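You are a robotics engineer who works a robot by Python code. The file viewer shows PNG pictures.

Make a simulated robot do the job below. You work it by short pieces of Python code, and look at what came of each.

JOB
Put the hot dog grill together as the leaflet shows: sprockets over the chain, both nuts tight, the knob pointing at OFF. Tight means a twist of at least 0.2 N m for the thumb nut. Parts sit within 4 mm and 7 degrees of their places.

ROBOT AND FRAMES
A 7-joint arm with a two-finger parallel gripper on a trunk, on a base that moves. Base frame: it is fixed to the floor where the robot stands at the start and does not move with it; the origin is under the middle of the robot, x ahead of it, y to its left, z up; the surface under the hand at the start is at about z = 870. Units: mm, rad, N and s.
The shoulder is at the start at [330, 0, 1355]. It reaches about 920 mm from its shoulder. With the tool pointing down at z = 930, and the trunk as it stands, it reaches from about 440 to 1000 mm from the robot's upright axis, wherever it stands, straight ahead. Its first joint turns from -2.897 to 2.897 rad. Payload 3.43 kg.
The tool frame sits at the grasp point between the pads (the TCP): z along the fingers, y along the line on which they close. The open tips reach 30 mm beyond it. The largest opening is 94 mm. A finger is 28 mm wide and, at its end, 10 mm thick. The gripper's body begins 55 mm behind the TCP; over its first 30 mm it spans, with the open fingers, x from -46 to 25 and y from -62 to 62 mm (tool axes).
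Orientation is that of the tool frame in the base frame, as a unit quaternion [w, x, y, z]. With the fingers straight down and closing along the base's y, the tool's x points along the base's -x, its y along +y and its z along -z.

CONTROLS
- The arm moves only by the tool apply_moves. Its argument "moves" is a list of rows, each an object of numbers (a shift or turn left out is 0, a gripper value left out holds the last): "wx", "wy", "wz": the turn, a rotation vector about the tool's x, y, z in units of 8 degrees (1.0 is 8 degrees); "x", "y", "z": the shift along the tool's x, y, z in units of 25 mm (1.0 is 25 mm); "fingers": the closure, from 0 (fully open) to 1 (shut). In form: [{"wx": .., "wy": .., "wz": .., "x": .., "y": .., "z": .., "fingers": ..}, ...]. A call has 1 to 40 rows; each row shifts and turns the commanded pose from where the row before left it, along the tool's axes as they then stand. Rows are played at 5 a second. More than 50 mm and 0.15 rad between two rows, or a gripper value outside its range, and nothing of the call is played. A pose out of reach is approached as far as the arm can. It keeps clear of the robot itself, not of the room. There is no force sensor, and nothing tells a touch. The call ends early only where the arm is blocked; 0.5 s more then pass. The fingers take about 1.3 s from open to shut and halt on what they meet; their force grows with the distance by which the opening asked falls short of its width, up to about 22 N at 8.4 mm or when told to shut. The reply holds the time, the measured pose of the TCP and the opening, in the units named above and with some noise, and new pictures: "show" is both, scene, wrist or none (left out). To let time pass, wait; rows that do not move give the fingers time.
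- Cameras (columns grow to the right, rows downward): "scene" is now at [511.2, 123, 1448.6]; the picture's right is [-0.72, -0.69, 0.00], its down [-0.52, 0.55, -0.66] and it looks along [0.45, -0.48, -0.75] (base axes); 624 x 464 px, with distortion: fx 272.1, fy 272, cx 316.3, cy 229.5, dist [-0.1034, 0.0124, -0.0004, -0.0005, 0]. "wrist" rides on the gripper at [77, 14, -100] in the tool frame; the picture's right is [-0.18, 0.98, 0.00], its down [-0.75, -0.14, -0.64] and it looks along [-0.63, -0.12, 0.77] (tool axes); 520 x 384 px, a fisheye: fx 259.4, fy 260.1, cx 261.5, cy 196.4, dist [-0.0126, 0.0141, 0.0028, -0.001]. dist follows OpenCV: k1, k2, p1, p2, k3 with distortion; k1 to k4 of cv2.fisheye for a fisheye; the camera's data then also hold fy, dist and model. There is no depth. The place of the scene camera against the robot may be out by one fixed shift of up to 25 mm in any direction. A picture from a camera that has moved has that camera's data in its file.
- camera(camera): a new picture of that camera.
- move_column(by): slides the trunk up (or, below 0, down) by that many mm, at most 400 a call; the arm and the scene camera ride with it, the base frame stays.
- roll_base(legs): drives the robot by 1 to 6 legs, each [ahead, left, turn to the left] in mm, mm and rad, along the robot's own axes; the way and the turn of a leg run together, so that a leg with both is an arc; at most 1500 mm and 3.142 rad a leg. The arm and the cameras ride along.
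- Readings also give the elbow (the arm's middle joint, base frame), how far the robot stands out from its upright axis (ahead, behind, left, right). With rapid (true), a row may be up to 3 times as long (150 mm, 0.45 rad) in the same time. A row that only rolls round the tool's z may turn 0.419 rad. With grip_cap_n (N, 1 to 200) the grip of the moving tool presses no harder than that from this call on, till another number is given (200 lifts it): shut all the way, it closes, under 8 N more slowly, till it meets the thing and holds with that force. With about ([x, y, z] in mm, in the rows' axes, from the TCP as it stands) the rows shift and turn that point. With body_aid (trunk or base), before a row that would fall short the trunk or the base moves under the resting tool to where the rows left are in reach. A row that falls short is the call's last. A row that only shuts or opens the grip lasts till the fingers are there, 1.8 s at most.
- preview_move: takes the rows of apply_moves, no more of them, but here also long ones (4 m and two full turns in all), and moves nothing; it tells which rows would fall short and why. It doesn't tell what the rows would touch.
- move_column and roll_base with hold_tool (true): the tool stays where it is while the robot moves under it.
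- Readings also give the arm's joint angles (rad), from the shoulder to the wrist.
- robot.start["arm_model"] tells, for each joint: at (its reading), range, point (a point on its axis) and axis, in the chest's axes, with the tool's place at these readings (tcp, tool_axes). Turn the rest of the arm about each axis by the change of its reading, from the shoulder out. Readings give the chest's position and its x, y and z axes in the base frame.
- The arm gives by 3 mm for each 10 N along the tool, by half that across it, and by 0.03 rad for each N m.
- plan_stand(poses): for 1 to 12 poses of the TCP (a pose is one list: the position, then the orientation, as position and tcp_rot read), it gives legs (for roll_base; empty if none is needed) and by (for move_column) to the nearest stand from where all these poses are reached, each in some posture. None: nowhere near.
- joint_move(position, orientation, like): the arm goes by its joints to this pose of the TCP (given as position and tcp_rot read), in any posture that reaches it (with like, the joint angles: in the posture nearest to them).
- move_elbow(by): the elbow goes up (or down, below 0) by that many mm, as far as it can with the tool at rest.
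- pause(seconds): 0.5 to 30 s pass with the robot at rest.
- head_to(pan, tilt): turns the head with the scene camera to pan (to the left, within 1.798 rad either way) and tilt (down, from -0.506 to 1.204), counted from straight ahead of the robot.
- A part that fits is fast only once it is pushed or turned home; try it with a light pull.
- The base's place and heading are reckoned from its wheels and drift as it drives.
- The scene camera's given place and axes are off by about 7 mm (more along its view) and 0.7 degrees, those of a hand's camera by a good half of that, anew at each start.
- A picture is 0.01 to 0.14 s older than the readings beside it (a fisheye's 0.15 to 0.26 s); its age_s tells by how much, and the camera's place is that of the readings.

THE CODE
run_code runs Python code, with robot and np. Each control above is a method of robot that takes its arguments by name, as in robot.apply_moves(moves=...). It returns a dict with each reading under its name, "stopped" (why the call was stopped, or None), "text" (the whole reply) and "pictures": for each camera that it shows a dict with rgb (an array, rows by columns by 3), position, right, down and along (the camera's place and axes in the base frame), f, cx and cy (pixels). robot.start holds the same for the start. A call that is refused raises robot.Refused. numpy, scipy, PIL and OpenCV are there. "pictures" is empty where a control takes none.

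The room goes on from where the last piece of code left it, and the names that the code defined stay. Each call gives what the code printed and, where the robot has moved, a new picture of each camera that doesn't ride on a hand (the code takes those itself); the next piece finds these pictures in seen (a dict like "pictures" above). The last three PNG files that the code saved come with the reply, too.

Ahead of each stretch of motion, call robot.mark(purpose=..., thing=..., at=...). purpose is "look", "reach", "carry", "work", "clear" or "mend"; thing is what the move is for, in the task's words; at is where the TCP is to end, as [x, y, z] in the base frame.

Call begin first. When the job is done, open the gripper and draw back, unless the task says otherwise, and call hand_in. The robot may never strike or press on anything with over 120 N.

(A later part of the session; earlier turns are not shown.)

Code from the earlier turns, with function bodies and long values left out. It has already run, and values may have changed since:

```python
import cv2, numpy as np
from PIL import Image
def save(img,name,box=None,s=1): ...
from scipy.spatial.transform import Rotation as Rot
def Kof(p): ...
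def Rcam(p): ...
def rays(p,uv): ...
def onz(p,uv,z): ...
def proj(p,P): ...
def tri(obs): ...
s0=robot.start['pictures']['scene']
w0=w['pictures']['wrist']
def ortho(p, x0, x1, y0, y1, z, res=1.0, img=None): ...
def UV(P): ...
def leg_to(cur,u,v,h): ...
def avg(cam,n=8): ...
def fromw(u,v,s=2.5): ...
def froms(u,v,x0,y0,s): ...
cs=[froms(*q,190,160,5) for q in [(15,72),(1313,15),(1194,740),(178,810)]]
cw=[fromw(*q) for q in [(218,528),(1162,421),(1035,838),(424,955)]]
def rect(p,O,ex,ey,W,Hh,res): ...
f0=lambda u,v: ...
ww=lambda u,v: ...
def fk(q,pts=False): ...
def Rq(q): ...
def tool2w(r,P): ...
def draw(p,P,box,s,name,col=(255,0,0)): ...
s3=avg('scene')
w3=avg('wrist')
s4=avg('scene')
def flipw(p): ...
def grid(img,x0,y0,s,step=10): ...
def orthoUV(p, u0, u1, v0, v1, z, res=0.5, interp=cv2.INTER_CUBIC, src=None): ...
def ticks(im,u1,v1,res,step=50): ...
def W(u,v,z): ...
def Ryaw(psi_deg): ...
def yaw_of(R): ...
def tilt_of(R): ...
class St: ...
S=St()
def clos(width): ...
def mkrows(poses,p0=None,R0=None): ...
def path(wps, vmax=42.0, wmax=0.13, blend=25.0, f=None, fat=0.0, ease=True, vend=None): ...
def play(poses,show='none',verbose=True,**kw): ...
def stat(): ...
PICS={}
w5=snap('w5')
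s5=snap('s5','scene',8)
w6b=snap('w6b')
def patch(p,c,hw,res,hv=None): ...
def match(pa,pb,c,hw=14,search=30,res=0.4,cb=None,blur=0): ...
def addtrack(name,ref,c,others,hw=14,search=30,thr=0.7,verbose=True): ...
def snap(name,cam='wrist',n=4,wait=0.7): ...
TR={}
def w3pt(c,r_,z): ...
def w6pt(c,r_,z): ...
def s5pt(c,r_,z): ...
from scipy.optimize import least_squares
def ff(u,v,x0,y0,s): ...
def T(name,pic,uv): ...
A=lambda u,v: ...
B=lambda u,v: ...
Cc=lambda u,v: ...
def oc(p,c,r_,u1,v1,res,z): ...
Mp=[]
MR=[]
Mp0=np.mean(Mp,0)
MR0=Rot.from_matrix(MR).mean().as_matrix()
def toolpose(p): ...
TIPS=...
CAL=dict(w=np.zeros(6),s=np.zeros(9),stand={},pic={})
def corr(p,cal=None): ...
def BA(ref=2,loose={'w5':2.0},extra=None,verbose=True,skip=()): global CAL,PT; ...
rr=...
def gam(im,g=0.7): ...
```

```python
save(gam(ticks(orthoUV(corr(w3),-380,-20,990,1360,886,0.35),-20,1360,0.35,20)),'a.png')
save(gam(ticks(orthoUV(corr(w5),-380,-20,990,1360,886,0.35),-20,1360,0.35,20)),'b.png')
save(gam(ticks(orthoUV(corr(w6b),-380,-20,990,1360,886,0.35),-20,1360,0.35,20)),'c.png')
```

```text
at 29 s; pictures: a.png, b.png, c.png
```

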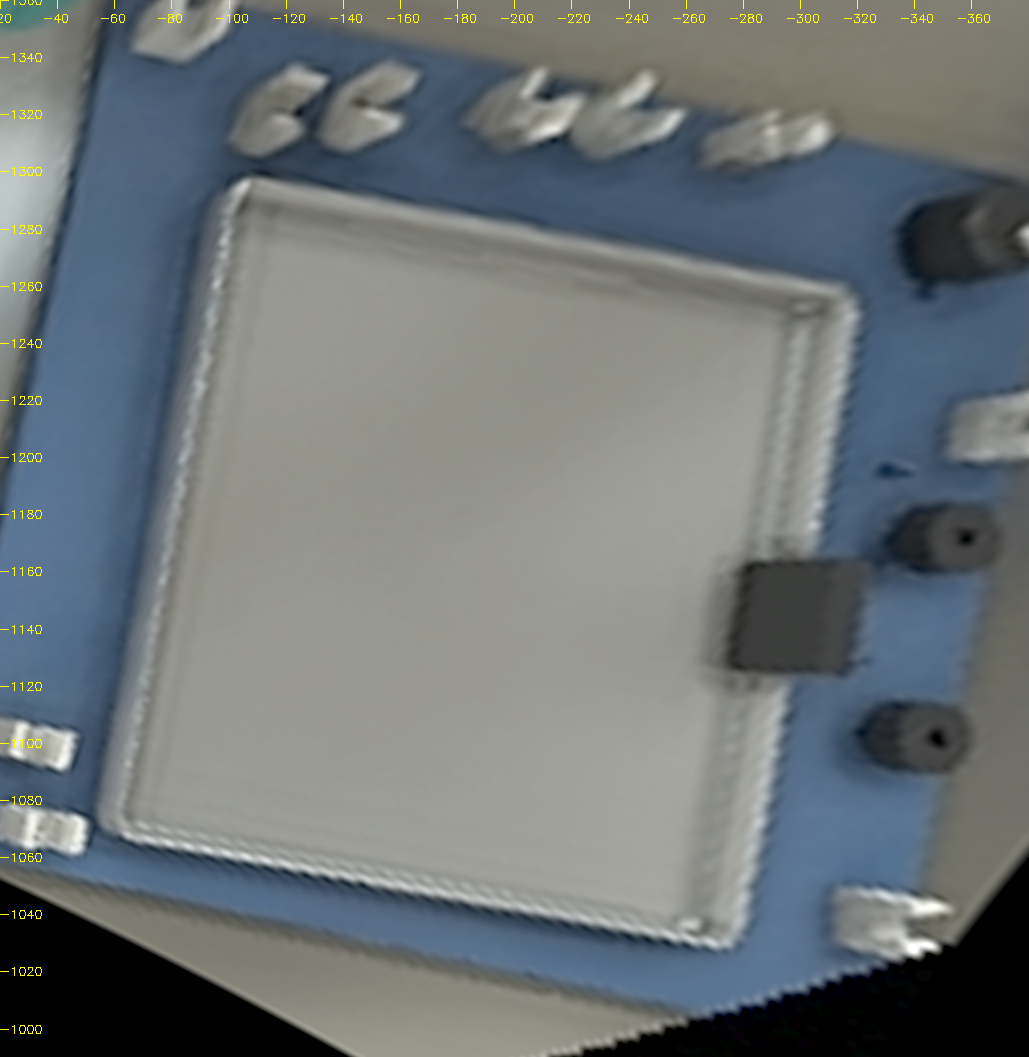

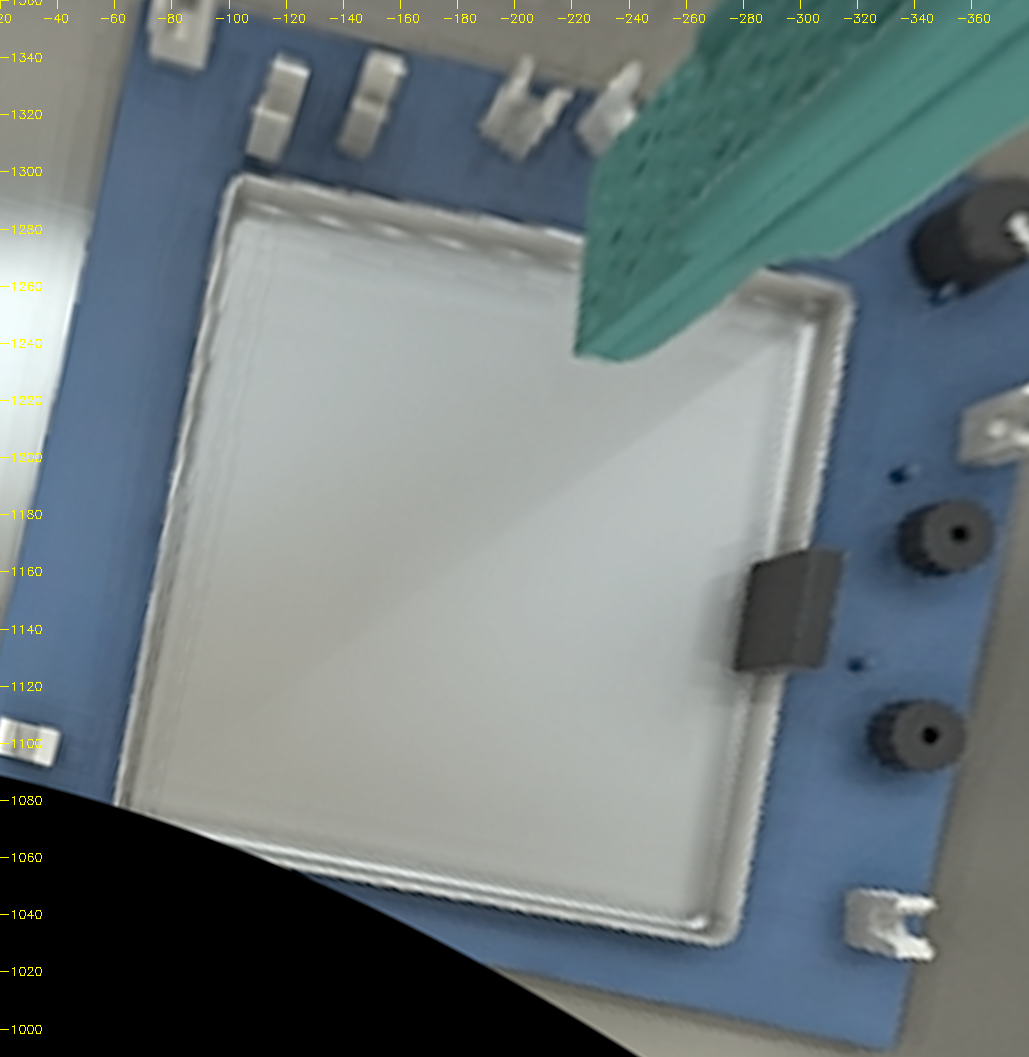

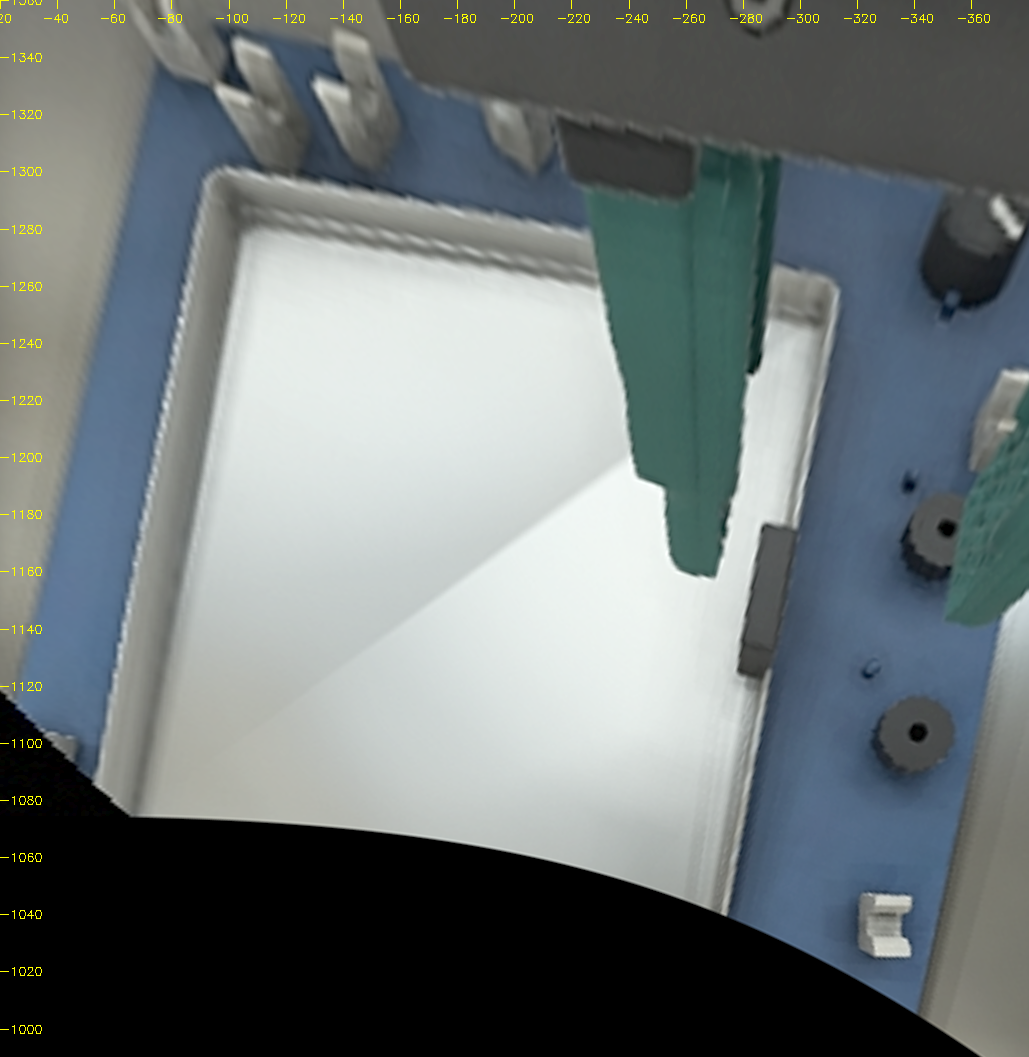

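```python
def O(n,c,r_,u1=-20,v1=1360,res=.35,z=886): p=corr(PICS[n]); return (p,oc(p,c,r_,u1,v1,res,z))
for nme,obs in dict(FL=[('w3',235,173),('w5',230,170),('w6b',207,165)],FR=[('w3',862,288),('w5',857,287),('w6b',842,275)],NR=[('w3',740,952),('w5',735,948)],
  tFR=[('w3',873,562),('w5',843,553),('w6b',797,527)],tNR=[('w3',852,672),('w5',823,668),('w6b',773,650)],tFL=[('w5',808,550),('w6b',763,523)],tNL=[('w5',792,664),('w6b',743,646)],tB=[('w3',729,668),('w5',735,668),('w6b',738,673)]).items():
    X,e=tri([O(*o) for o in obs]); print(nme,UV(X),e)
for z in (891,893): print(z,[UV(onz(*O('w3',*q),z))[0] for q in [(235,173),(862,288),(740,952),(112,838)]])
```

```text
FL [[ -98.3 1296.4  892.1]] [0.9, 1.4, 1.4]
FR [[-313.5 1256.7  892.9]] [0.7, 1.0, 0.4]
NR [[-274.3 1028.5  890.1]] [0.6, 0.6]
tFR [[-295.6 1161.8  909.8]] [0.5, 0.5, 0.1]
tNR [[-288.6 1124.6  909.8]] [1.4, 0.7, 1.0]
tFL [[-284.8 1162.7  909.6]] [0.5, 0.5]
tNL [[-278.8 1125.1  909.9]] [0.2, 0.2]
tB [[-278.7 1126.   883.1]] [0.2, 0.7, 0.6]
891 [array([ -98.7, 1297.6,  891. ]), array([-315.5, 1257.9,  891. ]), array([-273.3, 1028.2,  891. ]), array([ -56.1, 1067.7,  891. ])]
893 [array([ -97.2, 1296.9,  893. ]), array([-313. , 1257.3,  893. ]), array([-271. , 1028.8,  893. ]), array([ -54.9, 1068. ,  893. ])]
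at 29 s; pictures: none, as the robot has not moved
```

```python
def hold(n=1,f=None): return [(S.p.copy(),S.R.copy(),f) for i in range(n)]
def grip(width=0,show='none',**kw): return play(hold(1,clos(width)),show=show,**kw)
robot.mark(purpose='reach',thing='drip tray',at=list(W(-287,1143.5,917)))
play(path([(W(-287.3,1143.5,965),Ryaw(-10.4)),(W(-287.3,1143.5,917),Ryaw(-10.4))],f=clos(30),vmax=25,vend=6))
w7=snap('w7'); save(flipw(w7),'a.png',None,2)
```

```text
t30.8 meas [-287.5 1143.1  918.6] yaw -10.62 tilt 0.08 -0.24 meas-cmd [-0.2 -0.4  1.6] dyaw -0.22 grip 30.4 elbow [  26.3 1059.9 1189. ] chest z 1354.8 q [-0.22, 1.12, 1.66, 1.39, -1.14, -1.42, -1.04]
at 31 s; pictures: scene, a.png
```

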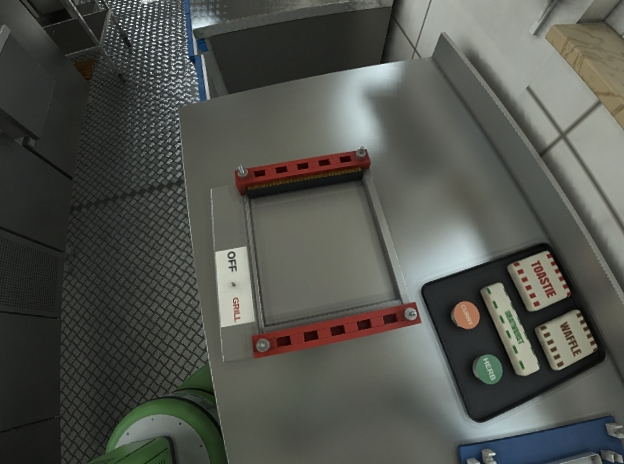

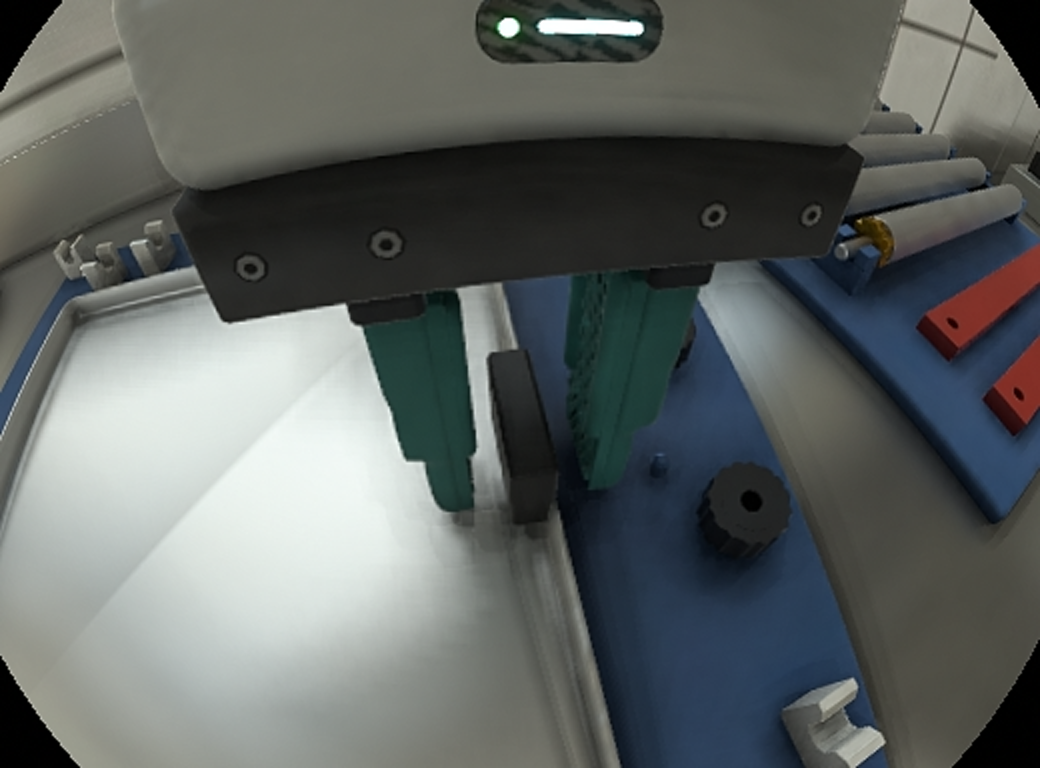

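```python
grip(0)
w8=snap('w8',wait=0.3)
robot.mark(purpose='carry',thing='drip tray',at=list(W(396,815,985)))
play(path([(W(-287.3,1143.5,985),Ryaw(-10.4))],vmax=25))
w9=snap('w9'); save(flipw(w8),'a.png',None,2); save(flipw(w9),'b.png',None,2)
```

```text
t31.7 meas [-287.8 1144.   918.6] yaw -10.51 tilt -0.13 -0.10 meas-cmd [-0.5  0.5  1.6] dyaw -0.11 grip 11.6 elbow [  25.4 1061.9 1189.4] chest z 1354.9 q [-0.23, 1.12, 1.66, 1.39, -1.14, -1.42, -1.04]
t33.1 meas [-287.9 1142.3  986.8] yaw -10.51 tilt -0.24 -0.08 meas-cmd [-0.6 -1.2  1.8] dyaw -0.11 grip 11.7 elbow [  34.2 1072.6 1219.1] chest z 1354.8 q [-0.25, 1.2, 1.6, 1.5, -1.21, -1.52, -1.09]
at 33 s; pictures: scene, a.png, b.png
```

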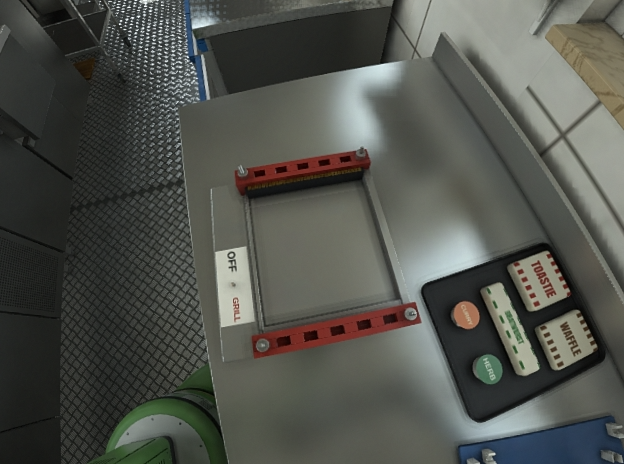

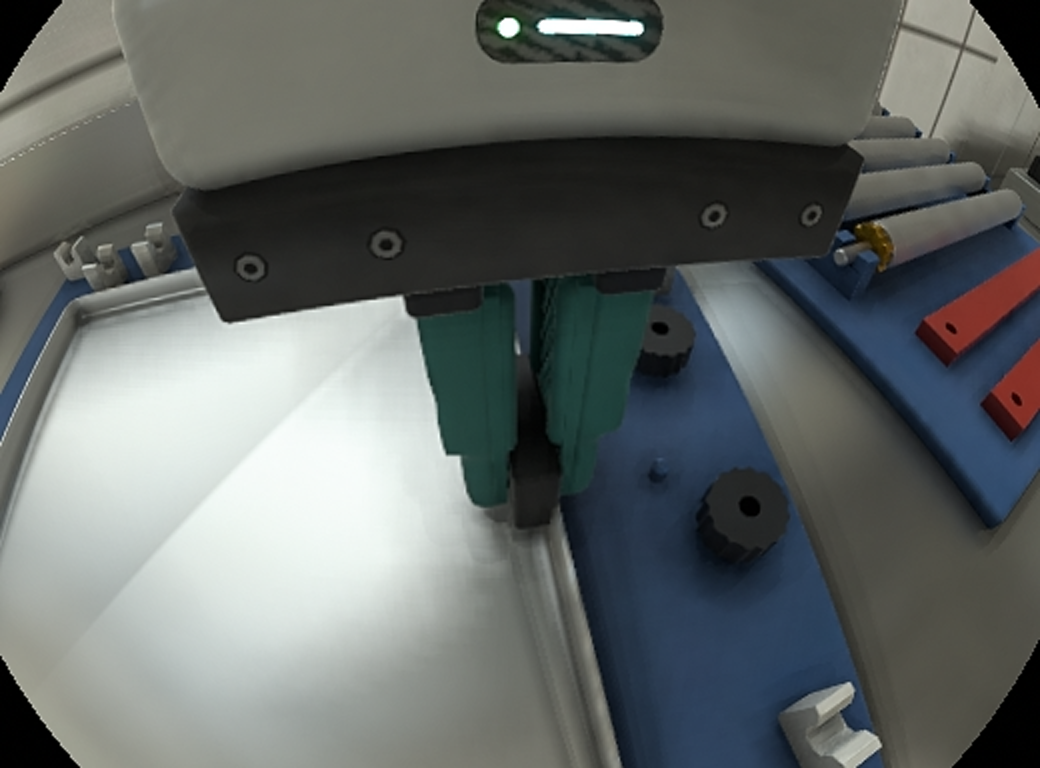

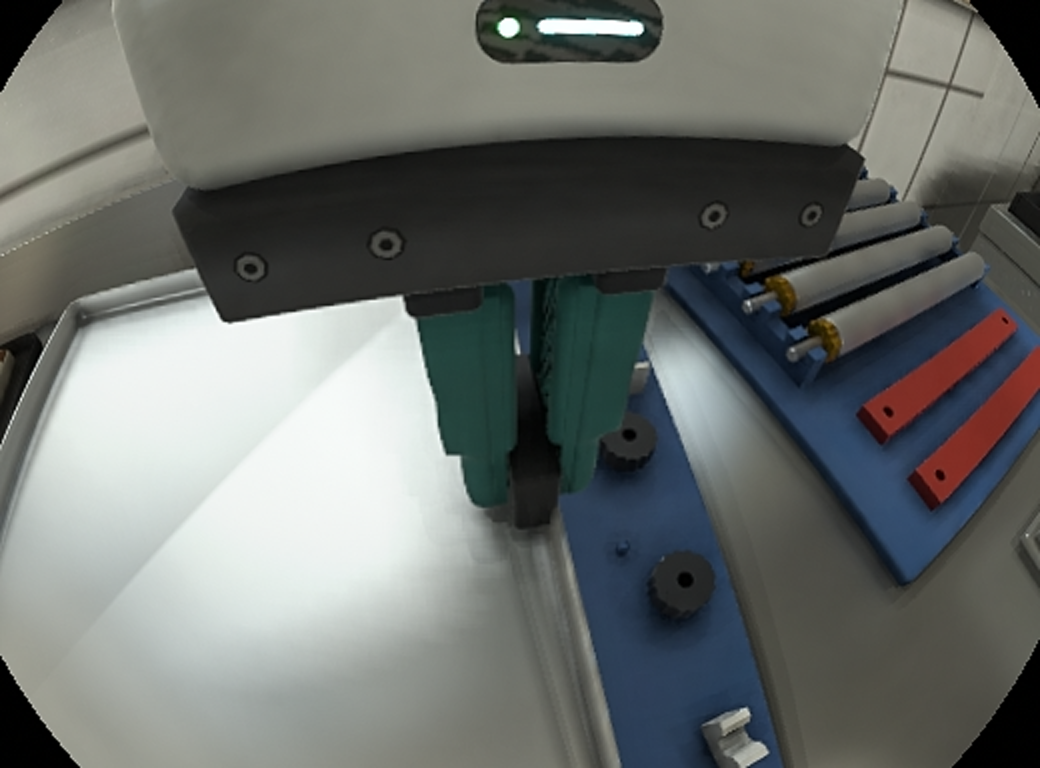

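```python
def fuse(p):
    # average the picture's own pose with the TCP reading when both are of the settled arm
    return p
def track2(name,ref,others,hw=8,search=6,thr=0.7,z=None):
    X=PT[name].copy(); pa=corr(PICS[ref]); X=UV(onz(pa,TR[name][ref],X[2]))[0]; o=[]
    for n in others:
        pb=corr(PICS[n]); uv0=proj(pb,W(*X))[0]
        if not(4<uv0[0]<pb['rgb'].shape[1]-4 and 4<uv0[1]<pb['rgb'].shape[0]-4): continue
        uv,sc=match(pa,pb,X,hw,search,res=0.25); o.append('%s:%.2f'%(n,sc))
        if uv is not None and sc>thr: TR[name][n]=uv
    print(name,o)
for k,hw in (('nut1',7),('bh1',7),('bh2',7),('bh3',7),('bh4',7)): track2(k,'w6b',['w7','w8','w9'],hw=hw)
T('nut2','w9',fromw(629,434,2)); T('nut2','w8',fromw(660,328,2))
import inspect
def BA2(**kw):
    loose={n:0.5 for n,p in PICS.items()}; loose['w5']=2.0
    BA(loose=loose,**kw)
BA2()
g=lambda n,c,r_: O(n,c,r_,590,1070,.35,945)
print('studFL',UV(tri([g('w0',135,525),g('s0',43,512)])[0]),'collarFL',UV(tri([g('w0',138,595),g('s0',78,570),g('s5',40,728)])[0]))
print('studFR',UV(tri([g('s5',959,796),g('s0',1002,570)])[0]),'collarFR',UV(tri([g('w0',1082,660),g('s0',987,640),g('s5',959,795)])[0]))
pp=path([(W(-250,1135,1075),Ryaw(-14)),(W(0,1060,1100),Ryaw(-48)),(W(330,850,1095),Ryaw(-90)),(W(396,815,1085),Ryaw(-94))],blend=50,vmax=40)
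print(len(pp),robot.preview_move(moves=mkrows(pp))['text'])
```

```text
nut1 ['w7:0.98', 'w8:0.98', 'w9:0.99']
bh1 ['w7:0.99', 'w8:0.98', 'w9:0.98']
bh2 ['w7:0.98', 'w8:0.99', 'w9:0.99']
bh3 ['w9:0.98']
bh4 []
w [ 0.57 -0.56  4.19 -0.52  0.64 -0.3 ] +- [0.44 0.74 1.78 0.11 0.1  0.1 ]
s [ -4.37   4.46  11.95   0.31   0.04  -0.07  21.08  -3.67 -10.69] +- [0.74 1.6  2.77 0.07 0.08 0.1  1.5  0.84 3.35]
stands {0: array([-3.12, -8.02,  0.17]), 1: array([ 1.36,  4.17, -0.01])}
tip [ 0.04 13.67 46.7  29.78] err [[-1.6, -1.6], [-1.0, -1.0], [2.1, -0.3], [3.0, -0.3], [2.9, 0.0], [0.3, -0.4], [1.2, 0.4], [-0.4, -0.0], [0.5, -0.3]]
s0 17 rms 0.31 pose [-0.47 -0.67 -0.13 -0.01  0.04 -0.09] []
s1 7 rms 0.14 pose [ 0.14 -0.15  0.13 -0.02 -0.03 -0.01] []
s2 8 rms 0.33 pose [ 0.12  0.36  0.19  0.04 -0.04  0.02] []
s3 12 rms 0.25 pose [ 0.09  1.54 -0.35  0.05 -0.   -0.03] []
s4 12 rms 0.22 pose [ 0.42  0.03  0.74 -0.01 -0.03  0.1 ] []
s5 16 rms 0.18 pose [ 0.07 -0.01 -0.22 -0.01  0.01  0.04] []
w0 10 rms 0.40 pose [ 0.28  1.24  0.04  0.1  -0.05  0.05] []
w2 6 rms 0.36 pose [-0.12 -0.35 -0.45 -0.04  0.03 -0.  ] []
w3 8 rms 0.17 pose [-0.57 -0.85 -0.07 -0.05  0.04 -0.02] []
w5 9 rms 0.12 pose [ 1.98  1.75  2.4   0.02 -0.08 -0.17] []
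w6b 6 rms 0.13 pose [-0.29 -0.09  0.07 -0.01  0.02 -0.01] []
w7 3 rms 0.14 pose [ 0.31  0.13  0.17 -0.01 -0.    0.  ] []
w8 4 rms 0.25 pose [-0.72 -0.92  0.53 -0.02  0.   -0.01] []
w9 5 rms 0.13 pose [ 0.38  0.35 -0.81  0.06 -0.03  0.02] []
{'curry': [201.8, 1154.8, 889.4], 'herb': [102.0, 1155.9, 889.7], 'brat': [152.0, 1229.8, 897.0], 'toa1': [231.8, 1338.5, 895.4], 'toa2': [195.1, 1339.0, 895.4], 'waf': [92.1, 1340.7, 889.6], 'bh1': [-504.7, 1126.6, 885.8], 'bh2': [-507.0, 1079.3, 885.6], 'bh3': [-718.3, 1138.2, 885.7], 'bh4': [-719.2, 1091.3, 886.4], 'off': [399.9, 768.6, 944.2], 'grill': [319.0, 761.8, 944.1], 'nut1': [-339.2, 1102.1, 892.7], 'nut2': [-349.5, 1171.6, 892.3], 'L2': [532.5, 890.3, 982.8], 'L3': [529.0, 929.9, 984.9], 'L4': [526.5, 969.3, 983.7], 'L5': [523.4, 1008.7, 983.7], 'R2': [248.2, 870.0, 982.3], 'R3': [245.3, 908.7, 984.1], 'R4': [242.8, 947.9, 984.6], 'R5': [239.5, 988.2, 983.4], 'leaf0': [-104.8, 903.3, 1131.4], 'leaf1': [-523.8, 899.6, 1131.2], 'leaf2': [-521.2, 747.7, 874.9], 'leaf3': [-105.0, 752.5, 873.1]}
studFL [[ 535.2  816.5 1024.7]] collarFL [[537.4 822.1 997.1]]
studFR [[ 253.2  805.1 1016.7]] collarFR [[253.8 801.6 996.5]]
23 every row is in reach
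at 33 s; pictures: scene
```

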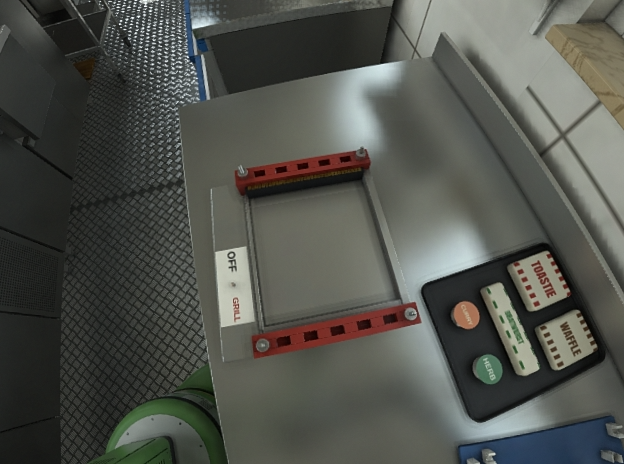

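```python
play(pp)
w10=snap('w10'); save(flipw(w10),'a.png',None,2)
s6=snap('s6','scene',4,wait=0)
```

```text
t38.3 meas [ 395.3  813.2 1088.4] yaw -93.64 tilt 0.16 -0.03 meas-cmd [-0.7 -1.8  3.4] dyaw 0.36 grip 11.7 elbow [ 284.1  501.5 1334.1] chest z 1354.8 q [-2.32, 1.53, 1.71, 1.89, -1.49, -1.45, 2.06]
at 38 s; pictures: scene, a.png
```

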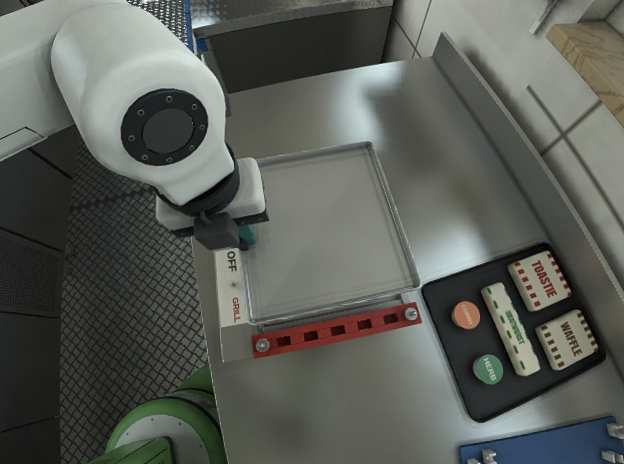

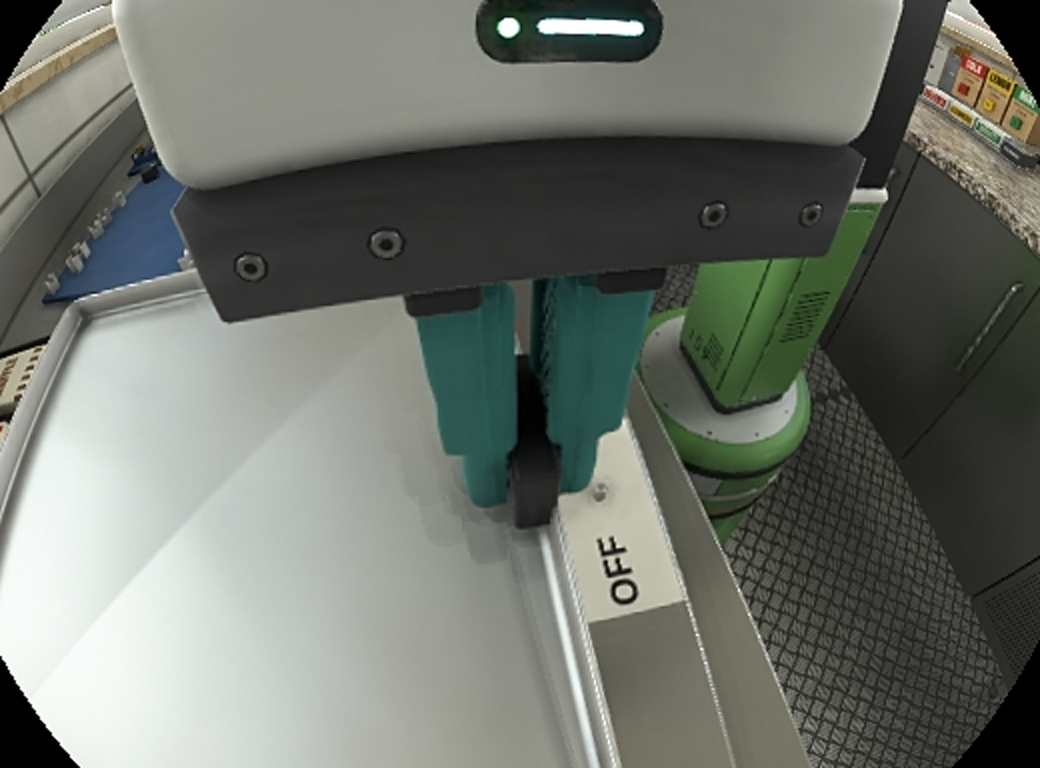

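```python
track2('off','s5',['w10'],hw=18,search=10)
save(gam(ticks(orthoUV(corr(w10),300,520,700,860,944,0.2),520,860,0.2,20)),'a.png')
# tray corners in tool frame (from the grasp pose)
def tp_of(p):
    pt,Rt=toolpose(p); return pt,Rt
pt,Rt=toolpose(w7); print('w7 tool',UV(pt),yaw_of(Rt))
pt=pt+CAL['pic']['w7'][:3]
trayW=np.array([W(-98,1297.2,892),W(-314.2,1257.6,892),W(-272.1,1028.5,892),W(-55.5,1067.9,892)])
trayT=(trayW-pt)@Rt; print(trayT)
pt,Rt=toolpose(w10); print('w10 tool',UV(pt),yaw_of(Rt),tilt_of(Rt))
now=trayT@Rt.T+pt; print(UV(now))
save(gam(ticks(orthoUV(corr(s6),200,590,700,1070,now[:,2].mean(),0.35),590,1070,0.35,20)),'b.png')
im=np.array(Image.open('b.png'))
for q in UV(now): cv2.drawMarker(im,(int((590-q[0])/.35),int((1070-q[1])/.35)),(255,0,0),cv2.MARKER_CROSS,20,1)
Image.fromarray(im).save('b.png')
```

```text
off ['w10:0.93']
w7 tool [[-288. 1142.  917.]] -10.592983624277444
[[-117.5  214.9   25.5]
 [-118.3   -4.9   24.7]
 [ 114.6   -5.7   25.5]
 [ 115.7  214.5   26.4]]
w10 tool [[ 394.8  813.5 1086.8]] -93.72450200219657 (np.float64(0.23372262557111767), np.float64(-0.03782127466152092))
[[ 263.6 1020.2 1060.6]
 [ 277.1  800.9 1061.6]
 [ 509.6  815.3 1061.7]
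 [ 496.4 1035.  1060.7]]
at 38 s; pictures: a.png, b.png
```

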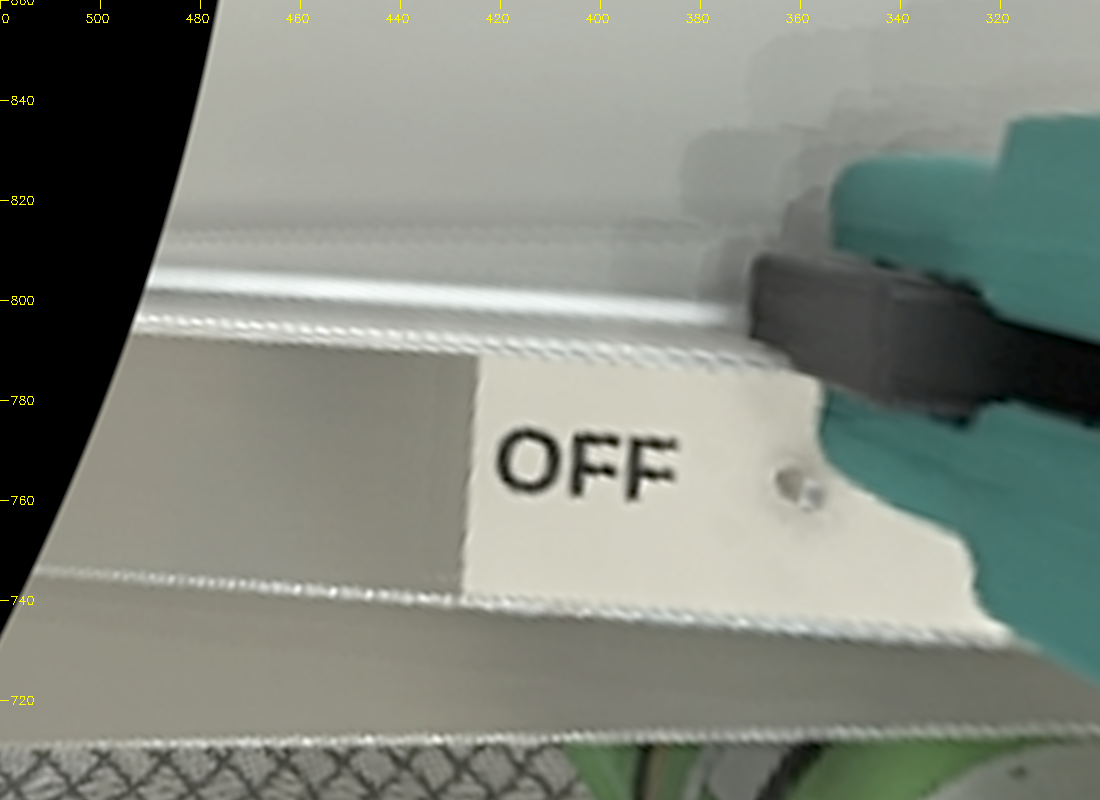

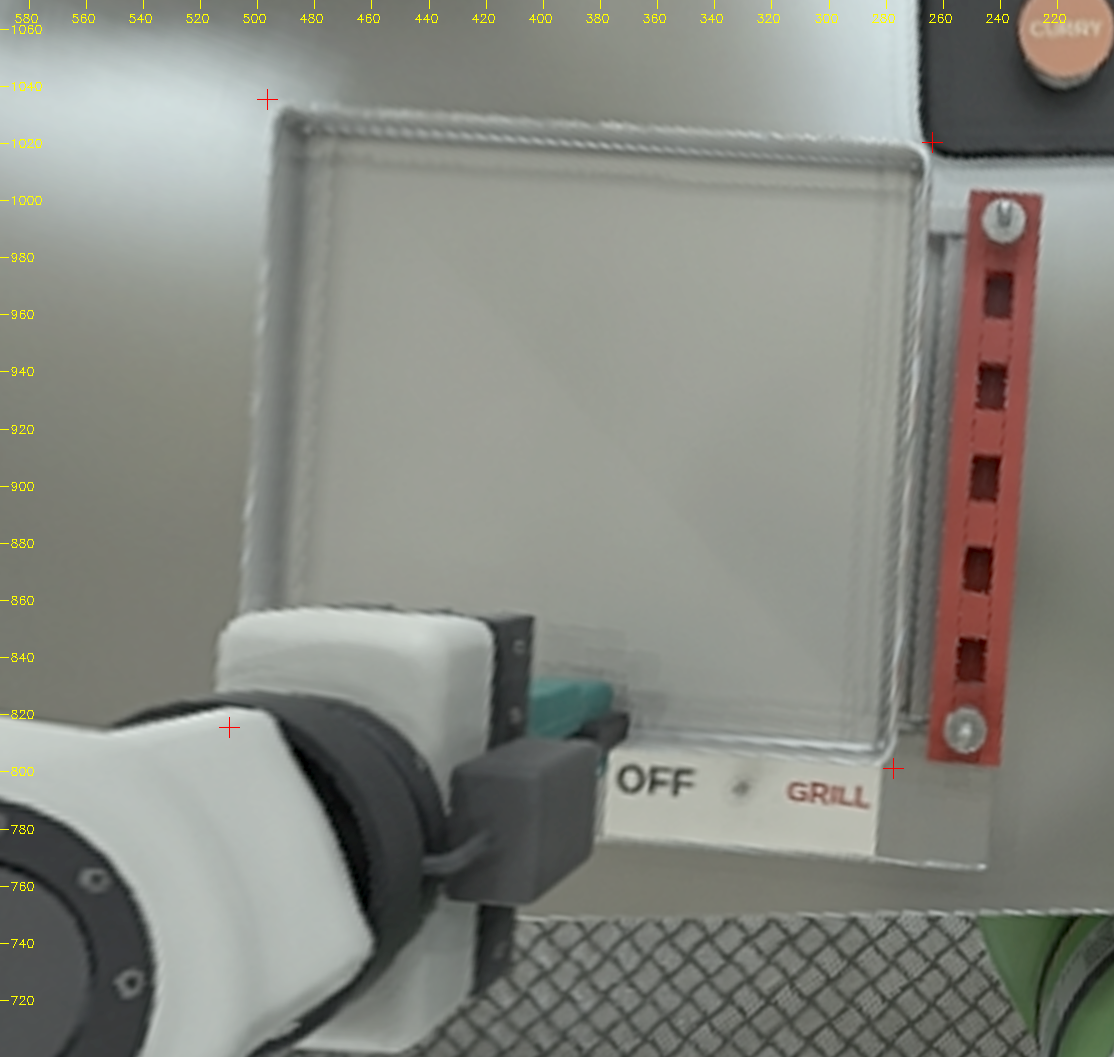

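```python
play(path([(W(398.2,812.3,1045),Ryaw(-94.5)),(W(398.2,812.3,995),Ryaw(-94.5))],vmax=18,vend=4))
w11=snap('w11'); save(flipw(w11),'a.png',None,2)
s7=snap('s7','scene',8,wait=0)
pt,Rt=toolpose(w11); print('w11 tool',UV(pt),yaw_of(Rt),tilt_of(Rt))
save(gam(ticks(orthoUV(corr(s7),200,590,700,1070,945,0.35),590,1070,0.35,20)),'b.png')
```

```text
t40.1 meas [397.1 813.  996.8] yaw -94.66 tilt -0.35 0.31 meas-cmd [-1.1  0.7  1.8] dyaw -0.16 grip 11.6 elbow [ 284.2  513.2 1286.7] chest z 1354.3 q [-2.3, 1.41, 1.85, 1.8, -1.35, -1.34, 2.11]
w11 tool [[397.1 812.6 996.6]] -94.59916636193756 (np.float64(-0.3710064470939885), np.float64(0.15006609474481905))
at 40 s; pictures: scene, a.png, b.png
```

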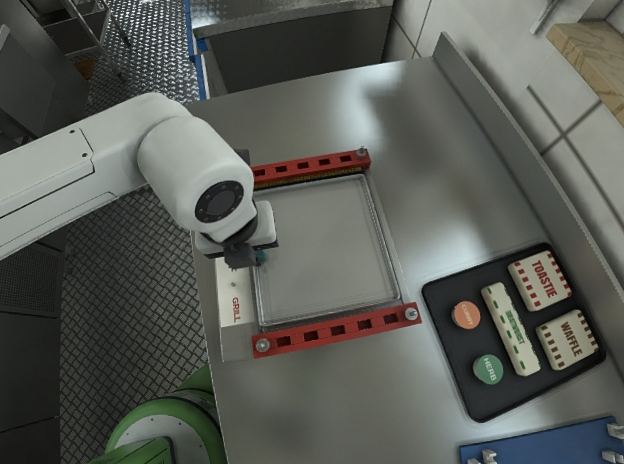

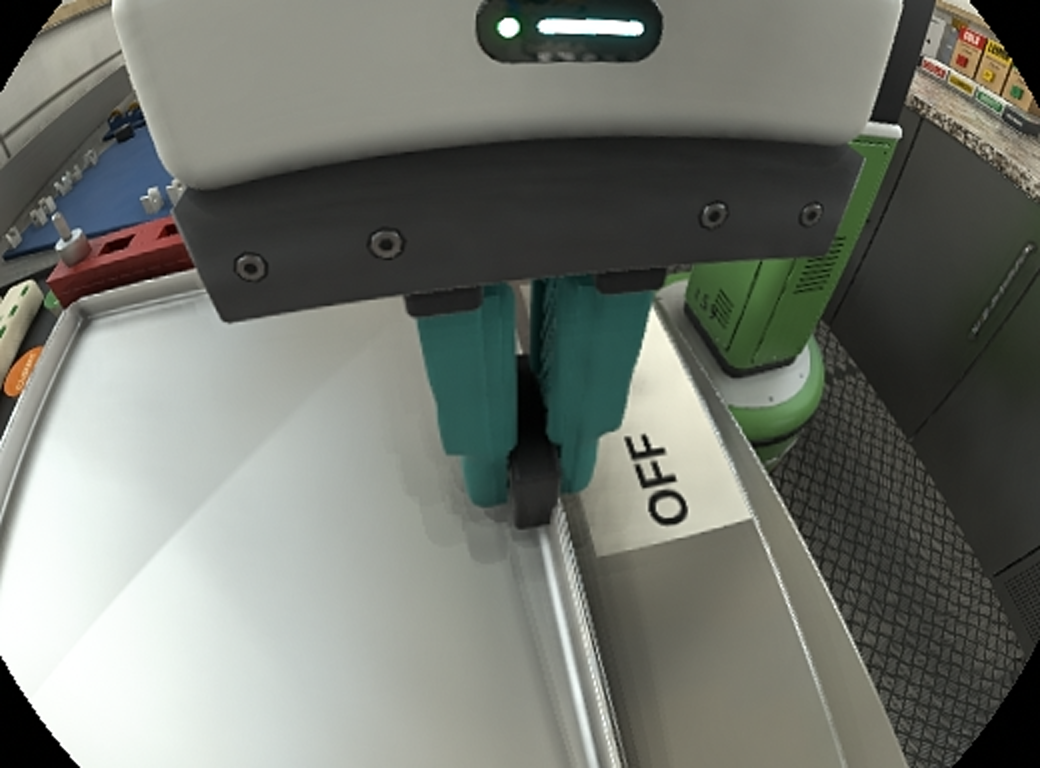

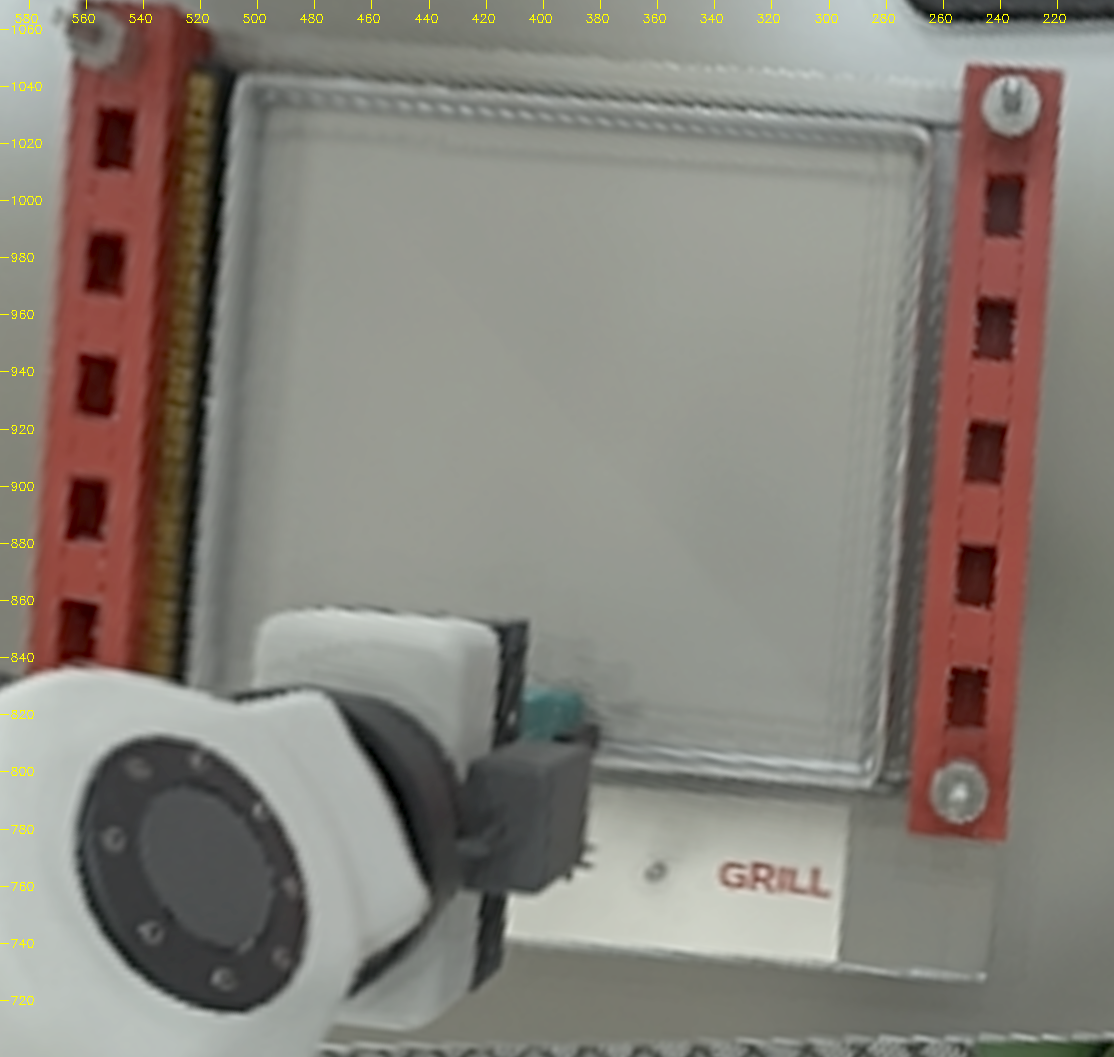

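```python
track2('off','s5',['w11'],hw=18,search=10)
for n in ('s6','s7'):
    PICS[n]['position']=s5['position'];
    for k in ('right','down','along'): PICS[n][k]=s5[k]
print(cv2.phaseCorrelate(s5['f32'][240:400,420:600,0].astype(np.float64),s7['f32'][240:400,420:600,0].astype(np.float64)))
# label corners
T('labNL','w10',O('w10',461,598,520,860,.2,944)[1]); T('labNL','w11',fromw(751,518,2)); T('labFL','w11',fromw(600,558,2))
BA2(verbose=False); CAL['pic']['s6']=CAL['pic']['s7']=CAL['pic']['s5']
np.set_printoptions(precision=2);print(CAL['w'],CAL['s'],CAL['pic']['s5'],CAL['pic']['w10'],CAL['pic']['w11']);np.set_printoptions(precision=1)
print({k:np.round(v,1).tolist() for k,v in PT.items()})
zd=PT['off'][2]
pt,Rt=toolpose(w11); now=UV(trayT@Rt.T+pt+CAL['pic']['w11'][:3]); print(now)
ims=[]
for n,z in (('s5',zd),('s7',now[:,2].mean())):
    im=gam(ticks(orthoUV(corr(PICS[n]),230,550,770,1070,z,0.3),550,1070,0.3,20))
    pts=np.array([[(550-q[0])/.3,(1070-q[1])/.3] for q in now]).round().astype(np.int32)
    cv2.polylines(im,[pts],True,(255,0,0),1); ims.append(im)
save(ims[0],'a.png');save(ims[1],'b.png')
im=gam(ticks(orthoUV(corr(w11),360,500,730,850,zd,0.15),500,850,0.15,10))
pts=np.array([[(500-q[0])/.15,(850-q[1])/.15] for q in now]).round().astype(np.int32)
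cv2.polylines(im,[pts],True,(255,0,0),1); save(im,'c.png')
```

```text
off ['w11:0.86']
((0.23052104900175152, -0.03288254895279863), 0.944409615151501)
[ 0.61 -0.52  4.31 -0.55  0.68 -0.32] [-4.25  4.67 13.21  0.33  0.   -0.1  20.15 -3.5  -9.26] [ 0.08  0.04 -0.16 -0.01  0.01  0.03] [ 0.14 -0.27 -0.1  -0.02 -0.01  0.01] [-0.11  0.03  0.19  0.    0.01 -0.  ]
{'curry': [202.5, 1155.0, 887.5], 'herb': [102.3, 1156.2, 887.9], 'brat': [152.5, 1230.4, 895.2], 'toa1': [232.7, 1339.4, 893.6], 'toa2': [195.9, 1340.0, 893.5], 'waf': [92.5, 1341.8, 887.8], 'bh1': [-505.2, 1127.0, 885.4], 'bh2': [-507.6, 1079.6, 885.1], 'bh3': [-721.1, 1139.1, 884.4], 'bh4': [-719.9, 1091.8, 886.1], 'off': [401.5, 767.0, 941.8], 'grill': [320.0, 760.2, 941.9], 'nut1': [-339.4, 1102.4, 892.1], 'nut2': [-349.7, 1171.9, 891.9], 'L2': [534.7, 889.3, 980.8], 'L3': [531.3, 929.1, 982.9], 'L4': [528.8, 968.8, 981.6], 'L5': [525.7, 1008.4, 981.6], 'R2': [248.8, 869.1, 980.3], 'R3': [246.0, 908.0, 982.2], 'R4': [243.4, 947.4, 982.7], 'R5': [240.2, 987.9, 981.5], 'leaf0': [-105.7, 902.8, 1130.4], 'leaf1': [-526.6, 899.5, 1130.4], 'leaf2': [-524.3, 747.0, 872.7], 'leaf3': [-106.1, 751.3, 870.9], 'labNL': [425.8, 738.3, 936.9]}
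[[ 262.6 1017.3  972.7]
 [ 279.4  798.1  972.8]
 [ 511.6  816.1  970.6]
 [ 495.  1035.6  970.4]]
at 40 s; pictures: a.png, b.png, c.png
```

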